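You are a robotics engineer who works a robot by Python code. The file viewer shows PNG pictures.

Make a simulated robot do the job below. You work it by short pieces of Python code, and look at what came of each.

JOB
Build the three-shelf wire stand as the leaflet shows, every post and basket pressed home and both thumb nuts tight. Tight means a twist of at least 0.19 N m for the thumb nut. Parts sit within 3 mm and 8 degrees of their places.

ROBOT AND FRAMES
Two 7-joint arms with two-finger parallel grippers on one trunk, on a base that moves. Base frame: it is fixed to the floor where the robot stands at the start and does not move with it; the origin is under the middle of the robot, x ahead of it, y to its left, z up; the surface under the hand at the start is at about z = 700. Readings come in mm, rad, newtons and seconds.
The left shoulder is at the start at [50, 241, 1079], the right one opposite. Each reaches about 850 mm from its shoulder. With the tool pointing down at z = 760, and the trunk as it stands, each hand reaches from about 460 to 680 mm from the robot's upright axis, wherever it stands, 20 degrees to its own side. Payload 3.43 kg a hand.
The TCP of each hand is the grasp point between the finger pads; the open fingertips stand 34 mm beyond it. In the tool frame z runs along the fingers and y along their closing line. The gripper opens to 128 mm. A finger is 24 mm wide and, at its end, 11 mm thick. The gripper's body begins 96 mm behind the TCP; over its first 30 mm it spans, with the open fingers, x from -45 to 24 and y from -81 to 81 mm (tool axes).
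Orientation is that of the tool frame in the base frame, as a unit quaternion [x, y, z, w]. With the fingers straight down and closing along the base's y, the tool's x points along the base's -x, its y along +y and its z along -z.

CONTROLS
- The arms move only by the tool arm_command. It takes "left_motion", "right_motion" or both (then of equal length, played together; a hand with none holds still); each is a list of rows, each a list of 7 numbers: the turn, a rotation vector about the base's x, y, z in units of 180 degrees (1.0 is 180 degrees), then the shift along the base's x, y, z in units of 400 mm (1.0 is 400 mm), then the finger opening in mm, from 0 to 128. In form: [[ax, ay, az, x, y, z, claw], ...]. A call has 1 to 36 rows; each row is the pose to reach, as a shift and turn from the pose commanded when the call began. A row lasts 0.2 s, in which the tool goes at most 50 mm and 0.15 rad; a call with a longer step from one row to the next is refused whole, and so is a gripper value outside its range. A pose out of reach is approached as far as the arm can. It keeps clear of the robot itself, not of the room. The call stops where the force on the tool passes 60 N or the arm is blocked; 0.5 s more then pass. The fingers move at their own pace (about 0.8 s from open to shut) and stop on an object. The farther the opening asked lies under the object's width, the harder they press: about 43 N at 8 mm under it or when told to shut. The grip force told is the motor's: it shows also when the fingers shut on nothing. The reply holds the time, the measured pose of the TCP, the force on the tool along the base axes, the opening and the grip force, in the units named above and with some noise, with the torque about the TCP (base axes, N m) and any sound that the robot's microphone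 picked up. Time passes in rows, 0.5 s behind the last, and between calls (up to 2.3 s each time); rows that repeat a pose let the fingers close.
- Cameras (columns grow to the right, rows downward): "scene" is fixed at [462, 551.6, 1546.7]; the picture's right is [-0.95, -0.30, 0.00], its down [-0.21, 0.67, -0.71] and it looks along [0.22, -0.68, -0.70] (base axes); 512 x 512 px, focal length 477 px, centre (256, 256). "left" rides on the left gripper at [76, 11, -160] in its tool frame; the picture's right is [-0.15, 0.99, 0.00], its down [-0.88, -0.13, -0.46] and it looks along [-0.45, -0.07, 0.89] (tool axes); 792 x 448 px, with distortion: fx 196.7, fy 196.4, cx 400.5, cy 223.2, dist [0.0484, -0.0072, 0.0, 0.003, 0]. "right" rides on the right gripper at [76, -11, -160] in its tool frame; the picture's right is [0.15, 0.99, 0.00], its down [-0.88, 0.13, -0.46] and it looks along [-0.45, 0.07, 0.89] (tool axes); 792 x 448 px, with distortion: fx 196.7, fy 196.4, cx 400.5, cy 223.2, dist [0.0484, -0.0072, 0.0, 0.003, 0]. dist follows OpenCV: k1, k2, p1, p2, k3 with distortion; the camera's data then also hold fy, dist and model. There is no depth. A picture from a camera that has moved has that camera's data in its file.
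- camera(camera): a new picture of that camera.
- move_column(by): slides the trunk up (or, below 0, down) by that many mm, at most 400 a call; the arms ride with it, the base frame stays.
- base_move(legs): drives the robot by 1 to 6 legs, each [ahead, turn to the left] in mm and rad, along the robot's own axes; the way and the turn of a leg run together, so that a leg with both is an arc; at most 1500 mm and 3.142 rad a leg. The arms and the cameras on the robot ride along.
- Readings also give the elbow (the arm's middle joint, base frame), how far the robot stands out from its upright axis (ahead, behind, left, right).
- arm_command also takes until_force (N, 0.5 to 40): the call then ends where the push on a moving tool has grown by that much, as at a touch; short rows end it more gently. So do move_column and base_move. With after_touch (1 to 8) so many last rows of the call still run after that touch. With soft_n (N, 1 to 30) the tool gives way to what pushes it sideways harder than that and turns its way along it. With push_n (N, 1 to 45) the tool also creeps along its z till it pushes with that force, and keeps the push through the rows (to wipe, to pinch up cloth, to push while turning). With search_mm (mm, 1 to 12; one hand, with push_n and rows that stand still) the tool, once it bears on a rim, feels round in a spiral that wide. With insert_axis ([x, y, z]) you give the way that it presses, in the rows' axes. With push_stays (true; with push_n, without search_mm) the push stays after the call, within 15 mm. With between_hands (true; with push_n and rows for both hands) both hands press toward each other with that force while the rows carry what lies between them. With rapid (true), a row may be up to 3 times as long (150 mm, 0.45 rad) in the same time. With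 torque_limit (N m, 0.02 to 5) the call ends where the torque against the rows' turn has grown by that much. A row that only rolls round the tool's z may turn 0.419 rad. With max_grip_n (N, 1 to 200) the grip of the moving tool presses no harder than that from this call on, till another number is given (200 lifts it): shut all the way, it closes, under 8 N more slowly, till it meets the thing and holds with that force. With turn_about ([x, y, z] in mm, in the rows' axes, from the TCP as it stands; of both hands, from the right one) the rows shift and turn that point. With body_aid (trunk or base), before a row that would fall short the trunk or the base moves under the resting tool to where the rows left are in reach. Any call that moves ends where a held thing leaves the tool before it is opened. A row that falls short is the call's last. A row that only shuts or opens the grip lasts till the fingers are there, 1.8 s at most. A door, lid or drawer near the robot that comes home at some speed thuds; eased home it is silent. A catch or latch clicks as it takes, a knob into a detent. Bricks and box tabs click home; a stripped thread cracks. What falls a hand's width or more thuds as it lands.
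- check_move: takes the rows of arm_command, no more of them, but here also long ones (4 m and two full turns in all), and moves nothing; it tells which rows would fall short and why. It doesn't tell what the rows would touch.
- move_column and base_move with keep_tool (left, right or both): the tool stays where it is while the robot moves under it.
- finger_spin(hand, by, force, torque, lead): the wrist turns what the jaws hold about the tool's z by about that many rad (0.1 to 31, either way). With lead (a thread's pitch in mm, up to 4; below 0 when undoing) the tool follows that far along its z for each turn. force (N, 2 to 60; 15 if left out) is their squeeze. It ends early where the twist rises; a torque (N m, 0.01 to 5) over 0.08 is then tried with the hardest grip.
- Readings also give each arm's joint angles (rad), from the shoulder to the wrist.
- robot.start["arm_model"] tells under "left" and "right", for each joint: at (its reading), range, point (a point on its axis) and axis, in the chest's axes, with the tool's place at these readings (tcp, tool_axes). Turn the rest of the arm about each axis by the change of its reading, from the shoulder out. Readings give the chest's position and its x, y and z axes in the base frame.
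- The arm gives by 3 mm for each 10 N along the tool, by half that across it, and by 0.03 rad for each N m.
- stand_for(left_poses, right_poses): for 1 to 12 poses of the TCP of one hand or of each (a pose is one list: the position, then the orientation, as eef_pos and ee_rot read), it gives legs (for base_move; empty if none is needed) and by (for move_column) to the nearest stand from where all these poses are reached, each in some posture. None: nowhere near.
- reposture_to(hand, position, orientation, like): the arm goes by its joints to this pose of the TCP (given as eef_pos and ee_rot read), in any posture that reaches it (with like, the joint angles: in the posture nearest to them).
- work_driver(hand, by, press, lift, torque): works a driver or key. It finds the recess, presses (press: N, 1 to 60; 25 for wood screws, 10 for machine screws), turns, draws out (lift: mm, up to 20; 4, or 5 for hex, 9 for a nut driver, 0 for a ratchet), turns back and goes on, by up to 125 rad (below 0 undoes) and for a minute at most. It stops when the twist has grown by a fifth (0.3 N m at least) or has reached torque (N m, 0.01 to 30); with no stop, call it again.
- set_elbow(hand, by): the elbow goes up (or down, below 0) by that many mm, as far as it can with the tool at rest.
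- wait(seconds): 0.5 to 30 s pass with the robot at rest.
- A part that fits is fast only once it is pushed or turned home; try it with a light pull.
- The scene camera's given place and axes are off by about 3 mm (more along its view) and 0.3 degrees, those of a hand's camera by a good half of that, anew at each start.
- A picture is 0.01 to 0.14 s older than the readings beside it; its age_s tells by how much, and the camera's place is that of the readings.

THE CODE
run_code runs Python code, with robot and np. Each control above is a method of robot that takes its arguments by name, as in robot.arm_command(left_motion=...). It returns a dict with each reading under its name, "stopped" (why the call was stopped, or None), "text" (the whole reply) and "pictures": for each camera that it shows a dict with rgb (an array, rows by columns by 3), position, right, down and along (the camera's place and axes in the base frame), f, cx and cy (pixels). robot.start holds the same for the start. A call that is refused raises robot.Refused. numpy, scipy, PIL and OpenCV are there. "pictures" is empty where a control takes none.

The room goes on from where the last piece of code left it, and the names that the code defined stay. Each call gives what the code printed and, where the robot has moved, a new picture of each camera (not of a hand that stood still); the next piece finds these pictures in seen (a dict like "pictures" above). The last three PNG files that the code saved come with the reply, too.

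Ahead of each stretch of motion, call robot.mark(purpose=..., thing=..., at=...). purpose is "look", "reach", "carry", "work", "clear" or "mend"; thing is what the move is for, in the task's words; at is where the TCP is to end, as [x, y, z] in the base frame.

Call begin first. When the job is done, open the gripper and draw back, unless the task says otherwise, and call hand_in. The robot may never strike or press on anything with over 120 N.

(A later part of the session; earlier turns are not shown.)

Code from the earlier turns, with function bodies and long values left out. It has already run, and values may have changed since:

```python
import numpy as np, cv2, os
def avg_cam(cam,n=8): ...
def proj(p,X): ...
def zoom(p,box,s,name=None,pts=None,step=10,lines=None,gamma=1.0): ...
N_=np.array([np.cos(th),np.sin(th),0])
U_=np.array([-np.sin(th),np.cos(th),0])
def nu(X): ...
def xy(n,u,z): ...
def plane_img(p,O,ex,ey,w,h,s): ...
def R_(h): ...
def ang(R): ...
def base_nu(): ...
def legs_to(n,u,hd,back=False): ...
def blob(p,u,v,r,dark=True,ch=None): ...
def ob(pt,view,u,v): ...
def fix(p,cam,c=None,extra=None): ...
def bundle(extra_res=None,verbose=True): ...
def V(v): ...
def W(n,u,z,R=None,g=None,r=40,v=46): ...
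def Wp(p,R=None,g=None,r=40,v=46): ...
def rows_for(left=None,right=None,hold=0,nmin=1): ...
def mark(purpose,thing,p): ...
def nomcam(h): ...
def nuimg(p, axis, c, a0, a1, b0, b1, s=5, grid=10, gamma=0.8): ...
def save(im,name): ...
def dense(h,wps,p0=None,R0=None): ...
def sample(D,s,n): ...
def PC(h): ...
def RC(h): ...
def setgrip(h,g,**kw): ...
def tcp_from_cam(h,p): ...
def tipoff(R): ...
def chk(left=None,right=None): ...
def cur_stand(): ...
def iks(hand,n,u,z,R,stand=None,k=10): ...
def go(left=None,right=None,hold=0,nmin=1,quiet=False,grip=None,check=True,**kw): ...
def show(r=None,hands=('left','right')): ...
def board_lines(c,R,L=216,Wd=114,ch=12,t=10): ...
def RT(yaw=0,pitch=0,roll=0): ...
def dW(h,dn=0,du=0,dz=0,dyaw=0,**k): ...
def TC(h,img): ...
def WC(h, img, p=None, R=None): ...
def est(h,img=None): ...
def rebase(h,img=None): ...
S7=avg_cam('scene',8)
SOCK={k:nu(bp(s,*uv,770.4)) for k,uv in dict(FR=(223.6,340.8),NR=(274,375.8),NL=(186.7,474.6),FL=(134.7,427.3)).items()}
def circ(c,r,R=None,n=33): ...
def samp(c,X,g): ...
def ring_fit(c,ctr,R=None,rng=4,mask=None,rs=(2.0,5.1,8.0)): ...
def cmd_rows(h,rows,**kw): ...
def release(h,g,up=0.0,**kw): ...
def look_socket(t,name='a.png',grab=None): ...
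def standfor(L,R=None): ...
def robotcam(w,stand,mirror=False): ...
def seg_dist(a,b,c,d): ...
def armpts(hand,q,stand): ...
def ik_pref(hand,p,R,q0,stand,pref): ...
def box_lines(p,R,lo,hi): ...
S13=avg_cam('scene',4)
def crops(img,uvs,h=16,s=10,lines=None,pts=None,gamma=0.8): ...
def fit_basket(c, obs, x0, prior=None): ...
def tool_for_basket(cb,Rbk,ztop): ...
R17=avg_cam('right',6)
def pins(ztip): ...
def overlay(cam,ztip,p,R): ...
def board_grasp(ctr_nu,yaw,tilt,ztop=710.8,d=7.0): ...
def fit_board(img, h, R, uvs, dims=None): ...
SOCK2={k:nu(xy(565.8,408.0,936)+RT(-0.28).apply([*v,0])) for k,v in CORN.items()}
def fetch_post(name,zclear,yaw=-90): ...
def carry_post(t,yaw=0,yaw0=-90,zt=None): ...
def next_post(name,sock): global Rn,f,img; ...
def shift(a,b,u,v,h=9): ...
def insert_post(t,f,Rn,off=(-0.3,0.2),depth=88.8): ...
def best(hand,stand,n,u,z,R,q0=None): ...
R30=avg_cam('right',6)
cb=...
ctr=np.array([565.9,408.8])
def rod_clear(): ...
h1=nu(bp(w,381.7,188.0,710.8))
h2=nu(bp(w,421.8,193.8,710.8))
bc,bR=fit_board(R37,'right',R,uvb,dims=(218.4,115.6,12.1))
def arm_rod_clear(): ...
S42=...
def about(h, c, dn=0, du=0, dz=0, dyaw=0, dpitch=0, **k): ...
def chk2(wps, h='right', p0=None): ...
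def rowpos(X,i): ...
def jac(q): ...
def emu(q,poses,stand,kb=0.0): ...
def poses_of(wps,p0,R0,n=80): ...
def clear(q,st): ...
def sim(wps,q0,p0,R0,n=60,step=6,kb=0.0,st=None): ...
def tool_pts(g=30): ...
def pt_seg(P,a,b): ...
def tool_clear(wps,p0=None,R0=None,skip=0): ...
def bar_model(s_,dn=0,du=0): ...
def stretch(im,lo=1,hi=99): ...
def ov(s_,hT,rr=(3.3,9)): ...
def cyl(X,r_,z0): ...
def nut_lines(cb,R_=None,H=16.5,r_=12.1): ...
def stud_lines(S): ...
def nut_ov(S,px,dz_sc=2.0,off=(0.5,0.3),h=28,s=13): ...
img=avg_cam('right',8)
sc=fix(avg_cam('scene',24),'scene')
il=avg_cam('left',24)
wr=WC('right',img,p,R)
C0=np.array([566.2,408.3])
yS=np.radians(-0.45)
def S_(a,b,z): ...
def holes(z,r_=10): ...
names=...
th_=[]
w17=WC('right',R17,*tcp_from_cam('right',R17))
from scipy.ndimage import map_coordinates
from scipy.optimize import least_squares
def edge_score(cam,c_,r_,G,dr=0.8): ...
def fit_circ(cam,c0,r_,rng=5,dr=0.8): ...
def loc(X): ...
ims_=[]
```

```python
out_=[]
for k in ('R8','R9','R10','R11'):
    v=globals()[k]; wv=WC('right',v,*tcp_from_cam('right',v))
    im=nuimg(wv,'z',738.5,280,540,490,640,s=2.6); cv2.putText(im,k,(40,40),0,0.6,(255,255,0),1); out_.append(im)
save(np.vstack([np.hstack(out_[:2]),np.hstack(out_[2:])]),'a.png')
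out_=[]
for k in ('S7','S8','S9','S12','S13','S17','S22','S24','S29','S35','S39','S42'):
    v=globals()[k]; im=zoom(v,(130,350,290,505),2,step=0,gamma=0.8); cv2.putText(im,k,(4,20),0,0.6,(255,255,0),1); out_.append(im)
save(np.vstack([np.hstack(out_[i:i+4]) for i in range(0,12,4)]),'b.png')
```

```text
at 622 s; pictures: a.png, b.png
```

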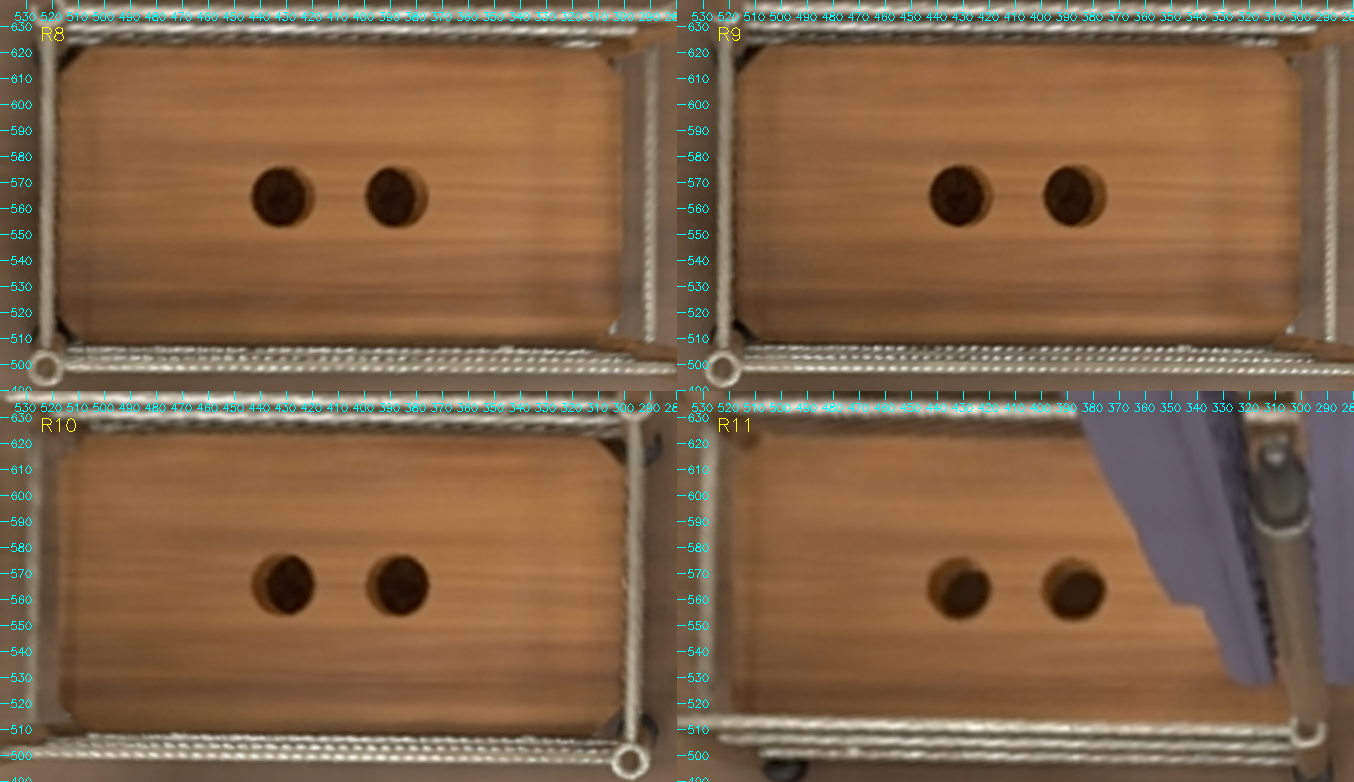

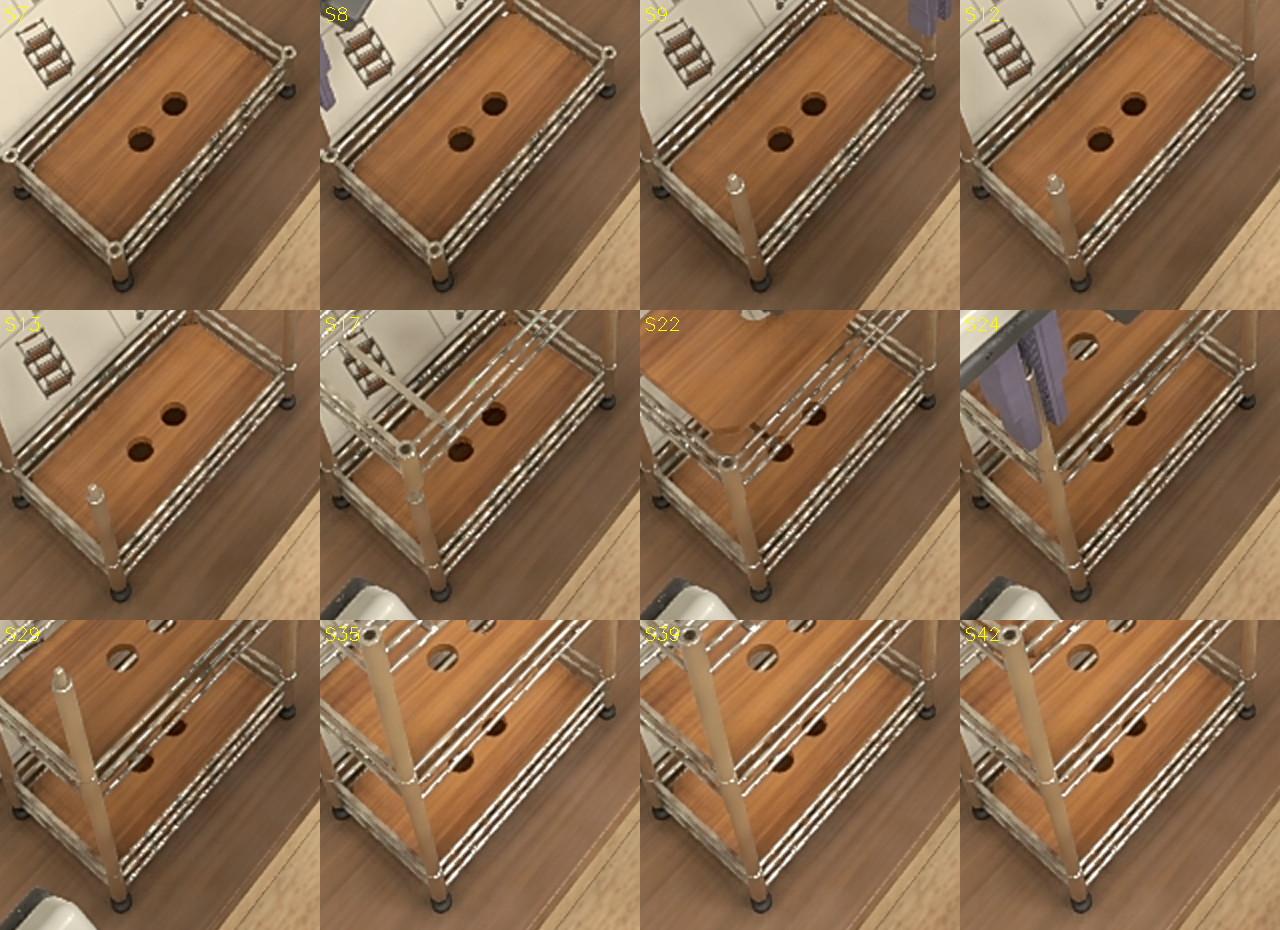

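```python
print(SOCK, SOCK2)
def cam_of(k):
    v=globals()[k]
    if k[0]=='R': return WC('right',v,*tcp_from_cam('right',v))
    return v if np.linalg.norm(v['position']-sc['position'])<1e-6 else fix(v,'scene')
zr=769.5
for k in ('S7','S8','R8','R9','R10'):
    cam=cam_of(k); so=[]
    for a in (-62,62):
        for b in (-113,113):
            X=ring_fit(cam,S_(a,b,zr),rng=3); so.append(loc(X)-[a,b])
    hs_=[fit_circ(cam,S_(0,b,738.5),12.0,rng=4) for b in (-22.1,22.1)]
    print(k,'sockets',np.round(so,1).tolist(),'holes',[(loc(X)-[0,b]).round(1).tolist() for X,b in zip(hs_,(-22.1,22.1))])
def reg(A,B,box,mask=None):
    x0,y0,x1,y1=box; g=lambda I:cv2.GaussianBlur(I['rgb'].astype(np.float32).mean(2),(0,0),0.6)
    a,b=g(A),g(B); yy,xx=np.mgrid[y0:y1,x0:x1]; m=np.ones(yy.shape,bool) if mask is None else mask(xx,yy)
    t=a[y0:y1,x0:x1][m]
    def f(d): return (d[2]*map_coordinates(b,[yy[m]+d[1],xx[m]+d[0]],order=3)+d[3]-t)
    return least_squares(f,[0,0,1,0],loss='soft_l1',f_scale=4).x[:2].round(2)
for k,B in (('S13',S13),('S42',S42),('now',sc)):
    print(k,'feet',reg(S7,B,(183,489,199,501)),reg(S7,B,(266,393,281,403)),reg(S7,B,(133,444,146,453)),'holes',reg(S7,B,(195,418,211,430),lambda x,y:(x-195)*1.05+(y-426)>3),reg(S7,B,(212,400,227,412),lambda x,y:(x-212)*1.05+(y-408)>3))
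```

```text
{'FR': array([627.7, 293.8, 770.4]), 'NR': array([503.7, 294.1, 770.4]), 'NL': array([504.6, 520.9, 770.4]), 'FL': array([628.3, 520.2, 770.4])} {'NR': array([502.7, 296.3, 936. ]), 'NL': array([504.4, 521.3, 936. ]), 'FL': array([628.4, 520.7, 936. ]), 'FR': array([627.2, 294.7, 936. ])}
S7 sockets [[1.2, -2.1], [-0.6, -1.4], [0.7, -1.2], [-0.3, -1.2]] holes [[-1.1, -0.2], [-1.1, 0.0]]
S8 sockets [[0.8, -2.1], [-0.3, -1.5], [0.7, -1.2], [-0.5, -1.0]] holes [[-1.0, -0.3], [-1.1, 0.0]]
R8 sockets [[-0.6, -0.3], [-1.5, -0.3], [-0.8, -0.1], [-1.0, -0.2]] holes [[-1.9, 0.9], [-2.9, 0.5]]
R9 sockets [[-0.5, -1.3], [-1.1, -0.7], [-0.2, -1.1], [-1.2, -0.8]] holes [[-1.3, 0.3], [-2.1, -0.1]]
R10 sockets [[-0.5, 0.7], [0.9, 0.1], [-0.1, -0.1], [0.4, 0.1]] holes [[-1.7, 1.5], [-1.1, 1.2]]
S13 feet [ 0. -0.] [-0.1  0.3] [-0. -0.] holes [-0.6  0.2] [-0.1  0.1]
S42 feet [-0.7  0.1] [0.1 0.3] [-0.6  0.3] holes [-0.   0.1] [-0.   0.1]
now feet [-1.1  0.2] [-0.1  0.5] [-0.1  0. ] holes [-0.   0.1] [-0.2  0.3]
at 622 s; pictures: none, as the robot has not moved
```

```python
w20=cam_of('R17')
def prof(cam,P0,P1,n=400,wv=None,wid=30):
    G=cam['rgb'].astype(np.float32); t=np.linspace(0,1,n)[:,None]; acc=0
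    for s in np.linspace(-wid/2,wid/2,15):
        uv=proj(cam,P0+(P1-P0)*t+wv*s); acc=acc+np.stack([map_coordinates(G[...,k],[uv[:,1],uv[:,0]],order=3) for k in range(3)],1)
    return acc/15
def edge(cam,P0,P1,wv,wid=30):
    v=prof(cam,P0,P1,200,wv,wid); d=np.linalg.norm(np.gradient(v,axis=0),axis=1); i=np.argmax(d); return nu(P0+(P1-P0)*i/199)
# scale from hole pitch
for z in (710.8,):
    hh=[fit_circ(w20,xy(n_,62,z),12,rng=6) for n_ in (544,588)]; print([nu(h_).round(1) for h_ in hh])
    cn,cu=nu((hh[0]+hh[1])/2)[:2]
    print('ends',edge(w20,xy(cn-118,cu,z),xy(cn-102,cu,z),U_)[0]-cn,edge(w20,xy(cn+102,cu,z),xy(cn+118,cu,z),U_)[0]-cn)
    print('sides',edge(w20,xy(cn,cu-66,z),xy(cn,cu-50,z),N_)[1]-cu,edge(w20,xy(cn,cu+50,z),xy(cn,cu+66,z),N_)[1]-cu)
wl=WC('left',il)
save(zoom(il,(25,275,145,345),10,gamma=0.9),'a.png')
save(nuimg(wr,'z',1069,280,540,490,640,s=5),'b.png')
save(nuimg(sc,'z',1069,280,540,490,640,s=5),'c.png')
```

```text
[array([544.8,  62.2, 710.8]), array([587.7,  61.4, 710.8])]
ends -109.31658291457285 109.15577889447218
sides -57.7185929648241 58.44221105527639
at 622 s; pictures: a.png, b.png, c.png
```

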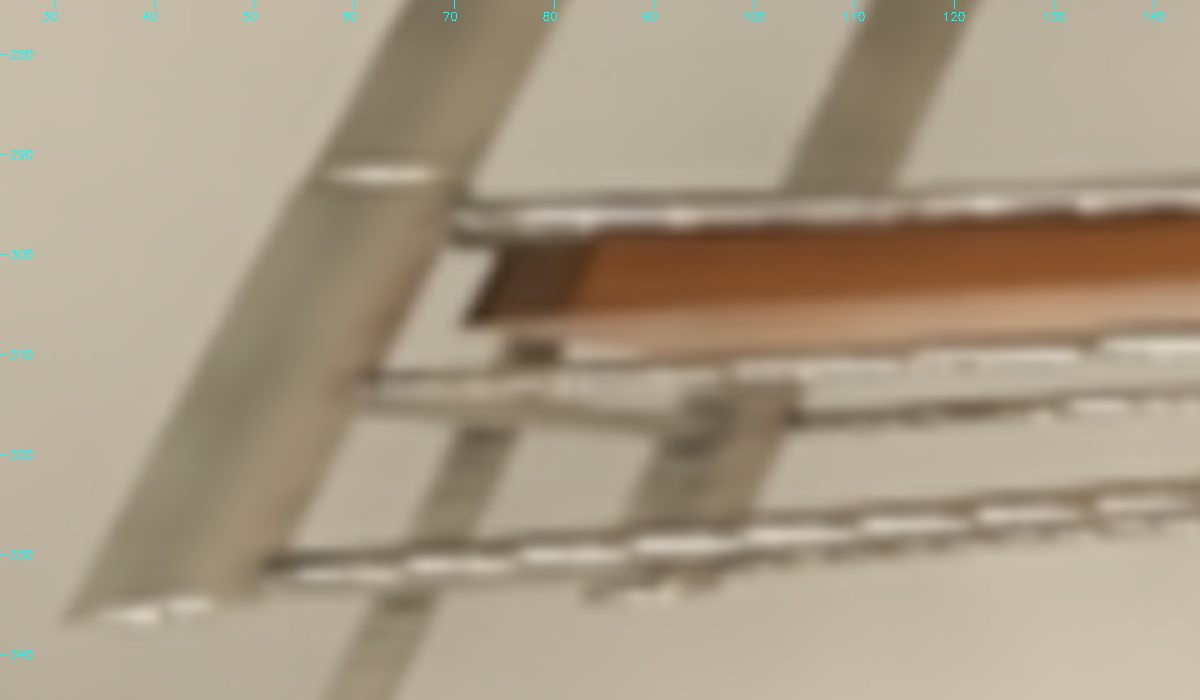

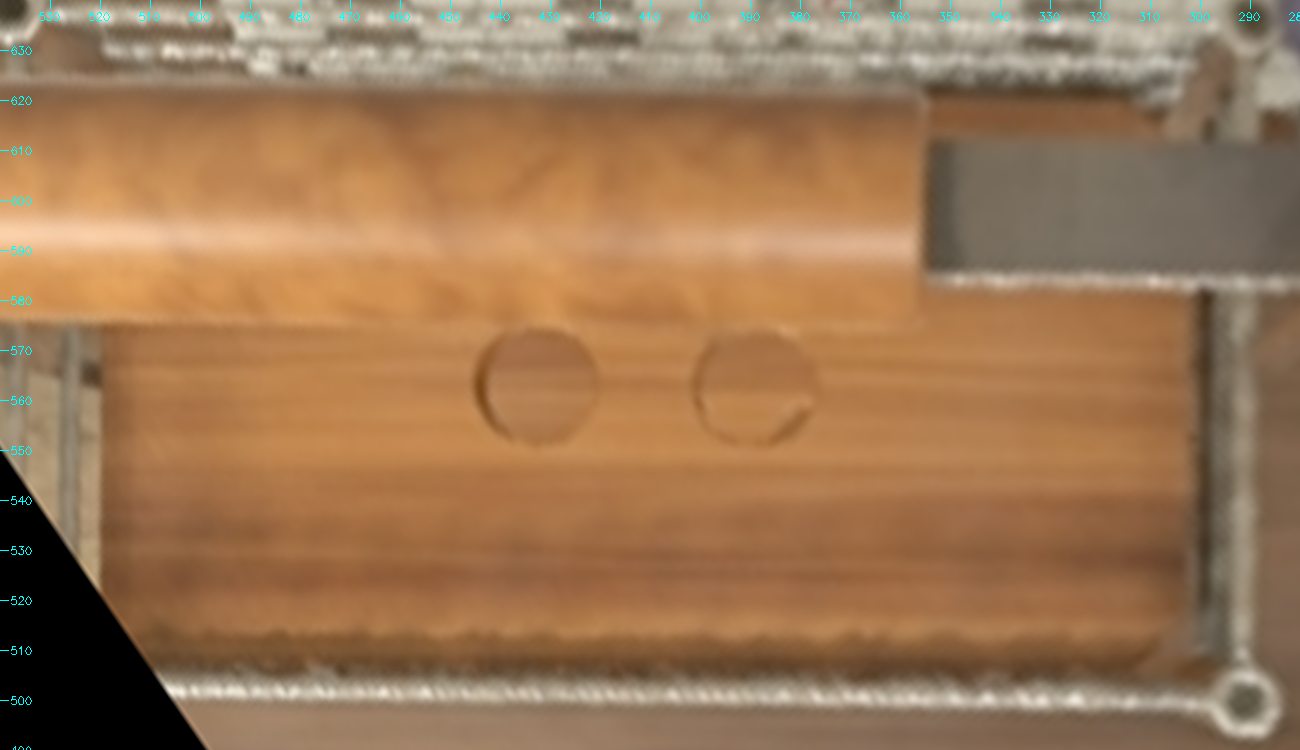

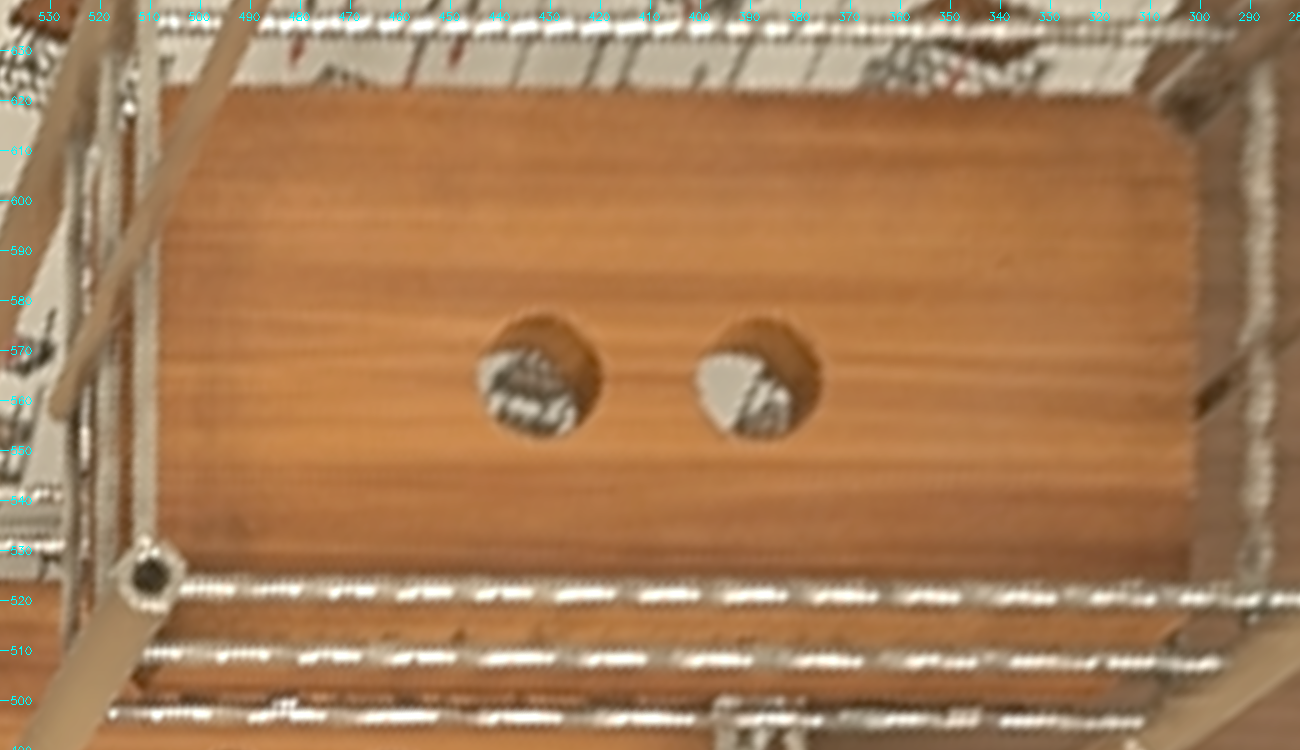

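```python
il=avg_cam('left',40); wl=WC('left',il)
def side_img(cam,a,b0,b1,z0,z1,s=9):
    O=S_(a,b1,z1); ex=(S_(a,b0,z1)-O); ex/=np.linalg.norm(ex)
    im=plane_img(cam,O,ex,np.array([0,0,-1.]),b1-b0,z1-z0,s).copy()
    for z in range(int(np.ceil(z0/5)*5),int(z1),5):
        r_=int((z1-z)*s); cv2.line(im,(0,r_),(10,r_),(0,255,255),1); cv2.putText(im,str(z),(12,r_+4),0,0.36,(0,255,255),1)
    for b in range(int(np.ceil(b0/10)*10),int(b1),10):
        c_=int((b1-b)*s); cv2.line(im,(c_,0),(c_,8),(0,255,255),1); cv2.putText(im,str(b),(c_-12,20),0,0.36,(0,255,255),1)
    return im
save(np.vstack([side_img(wl,-61,-125,125,zr_-55,zr_+6,5) for zr_ in (1100.8,936,770.4)]),'a.png')
save(np.vstack([side_img(sc,-61,-125,125,zr_-55,zr_+6,5) for zr_ in (1100.8,936,770.4)]),'b.png')
print(nu(wl['position']))
import io
for zr_ in (1100.8,936,770.4):
  for b in (-80,0,60):
    v=prof(wl,S_(-61,b,zr_-50),S_(-61,b,zr_+2),105,U_,20); red=v[:,0]-v[:,2]; g=v.mean(1)
    zz=np.linspace(-50,2,105)
    if b==-80: print(zr_,' '.join('%.0f:%d/%d'%(z,a,c_) for z,a,c_ in list(zip(zz,g,red))[::2]))
```

```text
[  10.4  477.8 1114.6]
1100.8 -50:135/33 -49:122/33 -48:113/33 -47:128/32 -46:146/32 -45:128/36 -44:87/45 -43:63/57 -42:63/68 -41:66/75 -40:67/80 -39:69/83 -38:72/85 -37:74/86 -36:75/87 -35:79/85 -34:92/81 -33:110/76 -32:122/72 -31:127/69 -30:132/67 -29:133/63 -28:123/56 -27:115/47 -26:136/39 -25:158/34 -24:150/32 -23:137/33 -22:129/33 -21:119/33 -20:110/33 -19:105/33 -18:110/33 -17:119/32 -16:126/32 -15:131/33 -14:134/33 -13:135/33 -12:134/33 -11:134/33 -10:135/34 -9:136/34 -8:134/34 -7:117/33 -6:108/31 -5:136/29 -4:174/28 -3:158/29 -2:124/31 -1:119/33 0:130/33 1:145/33 2:159/32
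936 -50:115/39 -49:126/37 -48:143/35 -47:150/35 -46:137/36 -45:113/40 -44:89/45 -43:72/52 -42:63/59 -41:62/64 -40:63/69 -39:64/72 -38:64/74 -37:62/74 -36:62/74 -35:64/74 -34:69/73 -33:74/71 -32:77/68 -31:76/64 -30:81/58 -29:96/53 -28:120/49 -27:145/48 -26:156/50 -25:146/56 -24:127/64 -23:111/73 -22:104/80 -21:102/85 -20:101/87 -19:99/87 -18:98/87 -17:97/86 -16:96/85 -15:96/85 -14:97/85 -13:98/85 -12:99/84 -11:99/81 -10:97/76 -9:97/69 -8:103/59 -7:122/49 -6:150/42 -5:167/38 -4:157/37 -3:131/40 -2:109/44 -1:97/48 0:95/50 1:93/51 2:90/50
770.4 -50:78/25 -49:103/25 -48:125/25 -47:136/26 -46:132/27 -45:113/29 -44:88/32 -43:64/36 -42:48/40 -41:41/46 -40:43/51 -39:49/56 -38:53/60 -37:55/63 -36:56/64 -35:57/64 -34:56/62 -33:53/59 -32:50/55 -31:51/50 -30:60/46 -29:79/42 -28:104/39 -27:128/38 -26:142/38 -25:143/40 -24:130/43 -23:110/47 -22:90/52 -21:76/56 -20:69/61 -19:68/64 -18:69/67 -17:70/68 -16:70/69 -15:70/70 -14:70/70 -13:71/70 -12:71/69 -11:71/67 -10:73/64 -9:79/60 -8:91/56 -7:108/53 -6:126/51 -5:139/51 -4:141/54 -3:132/58 -2:117/64 -1:104/70 0:95/76 1:90/81 2:87/84
at 622 s; pictures: a.png, b.png
```

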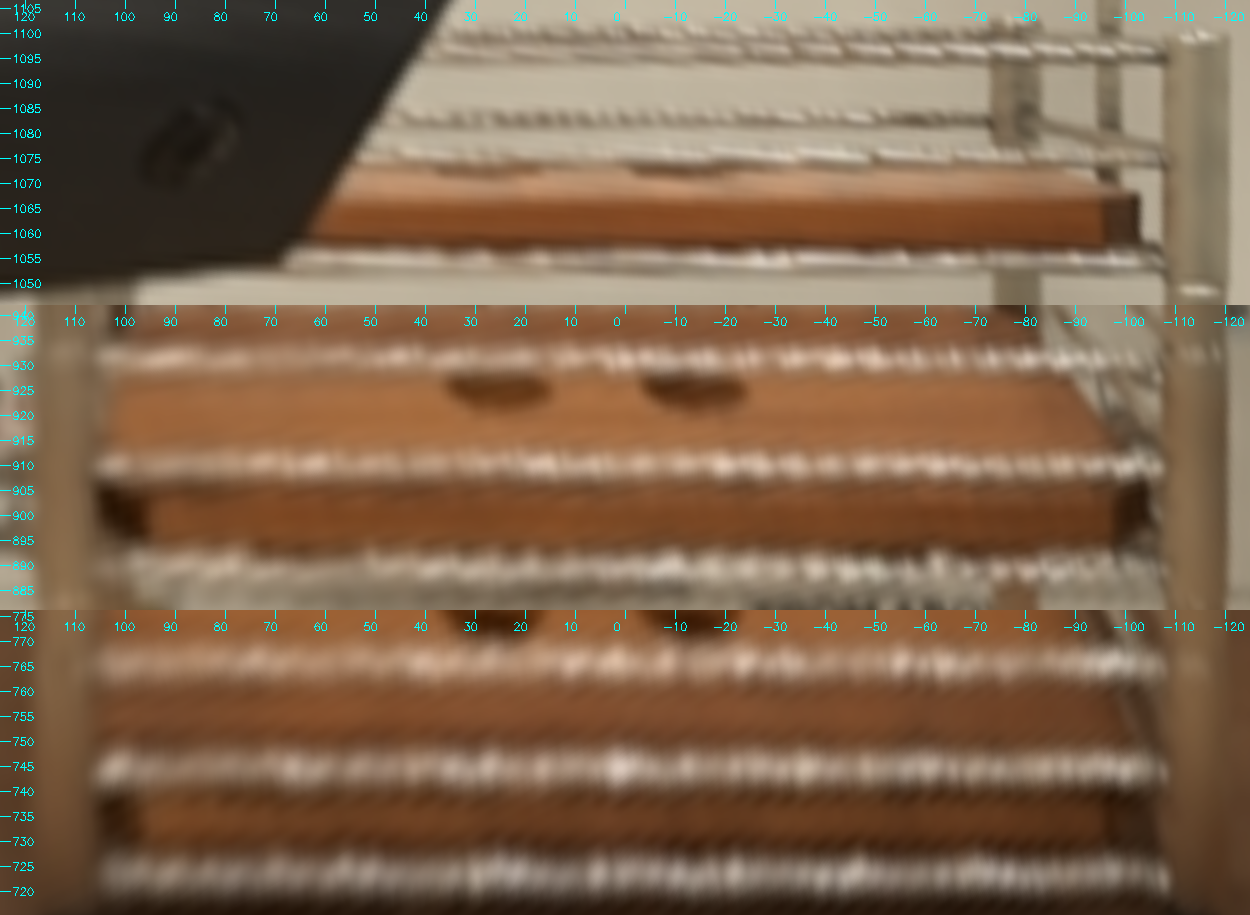

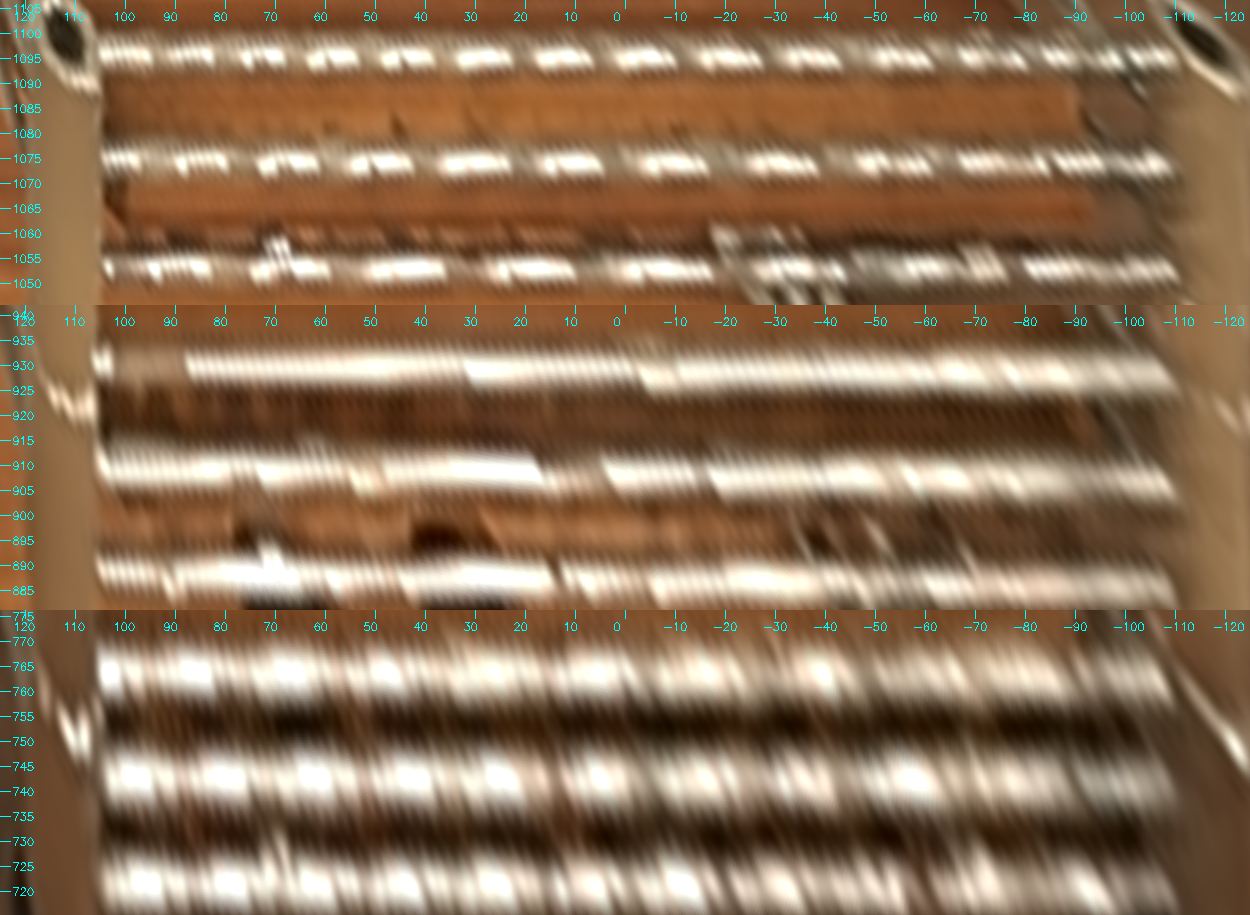

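Request:
hand_in()

```text
Handed in.
```

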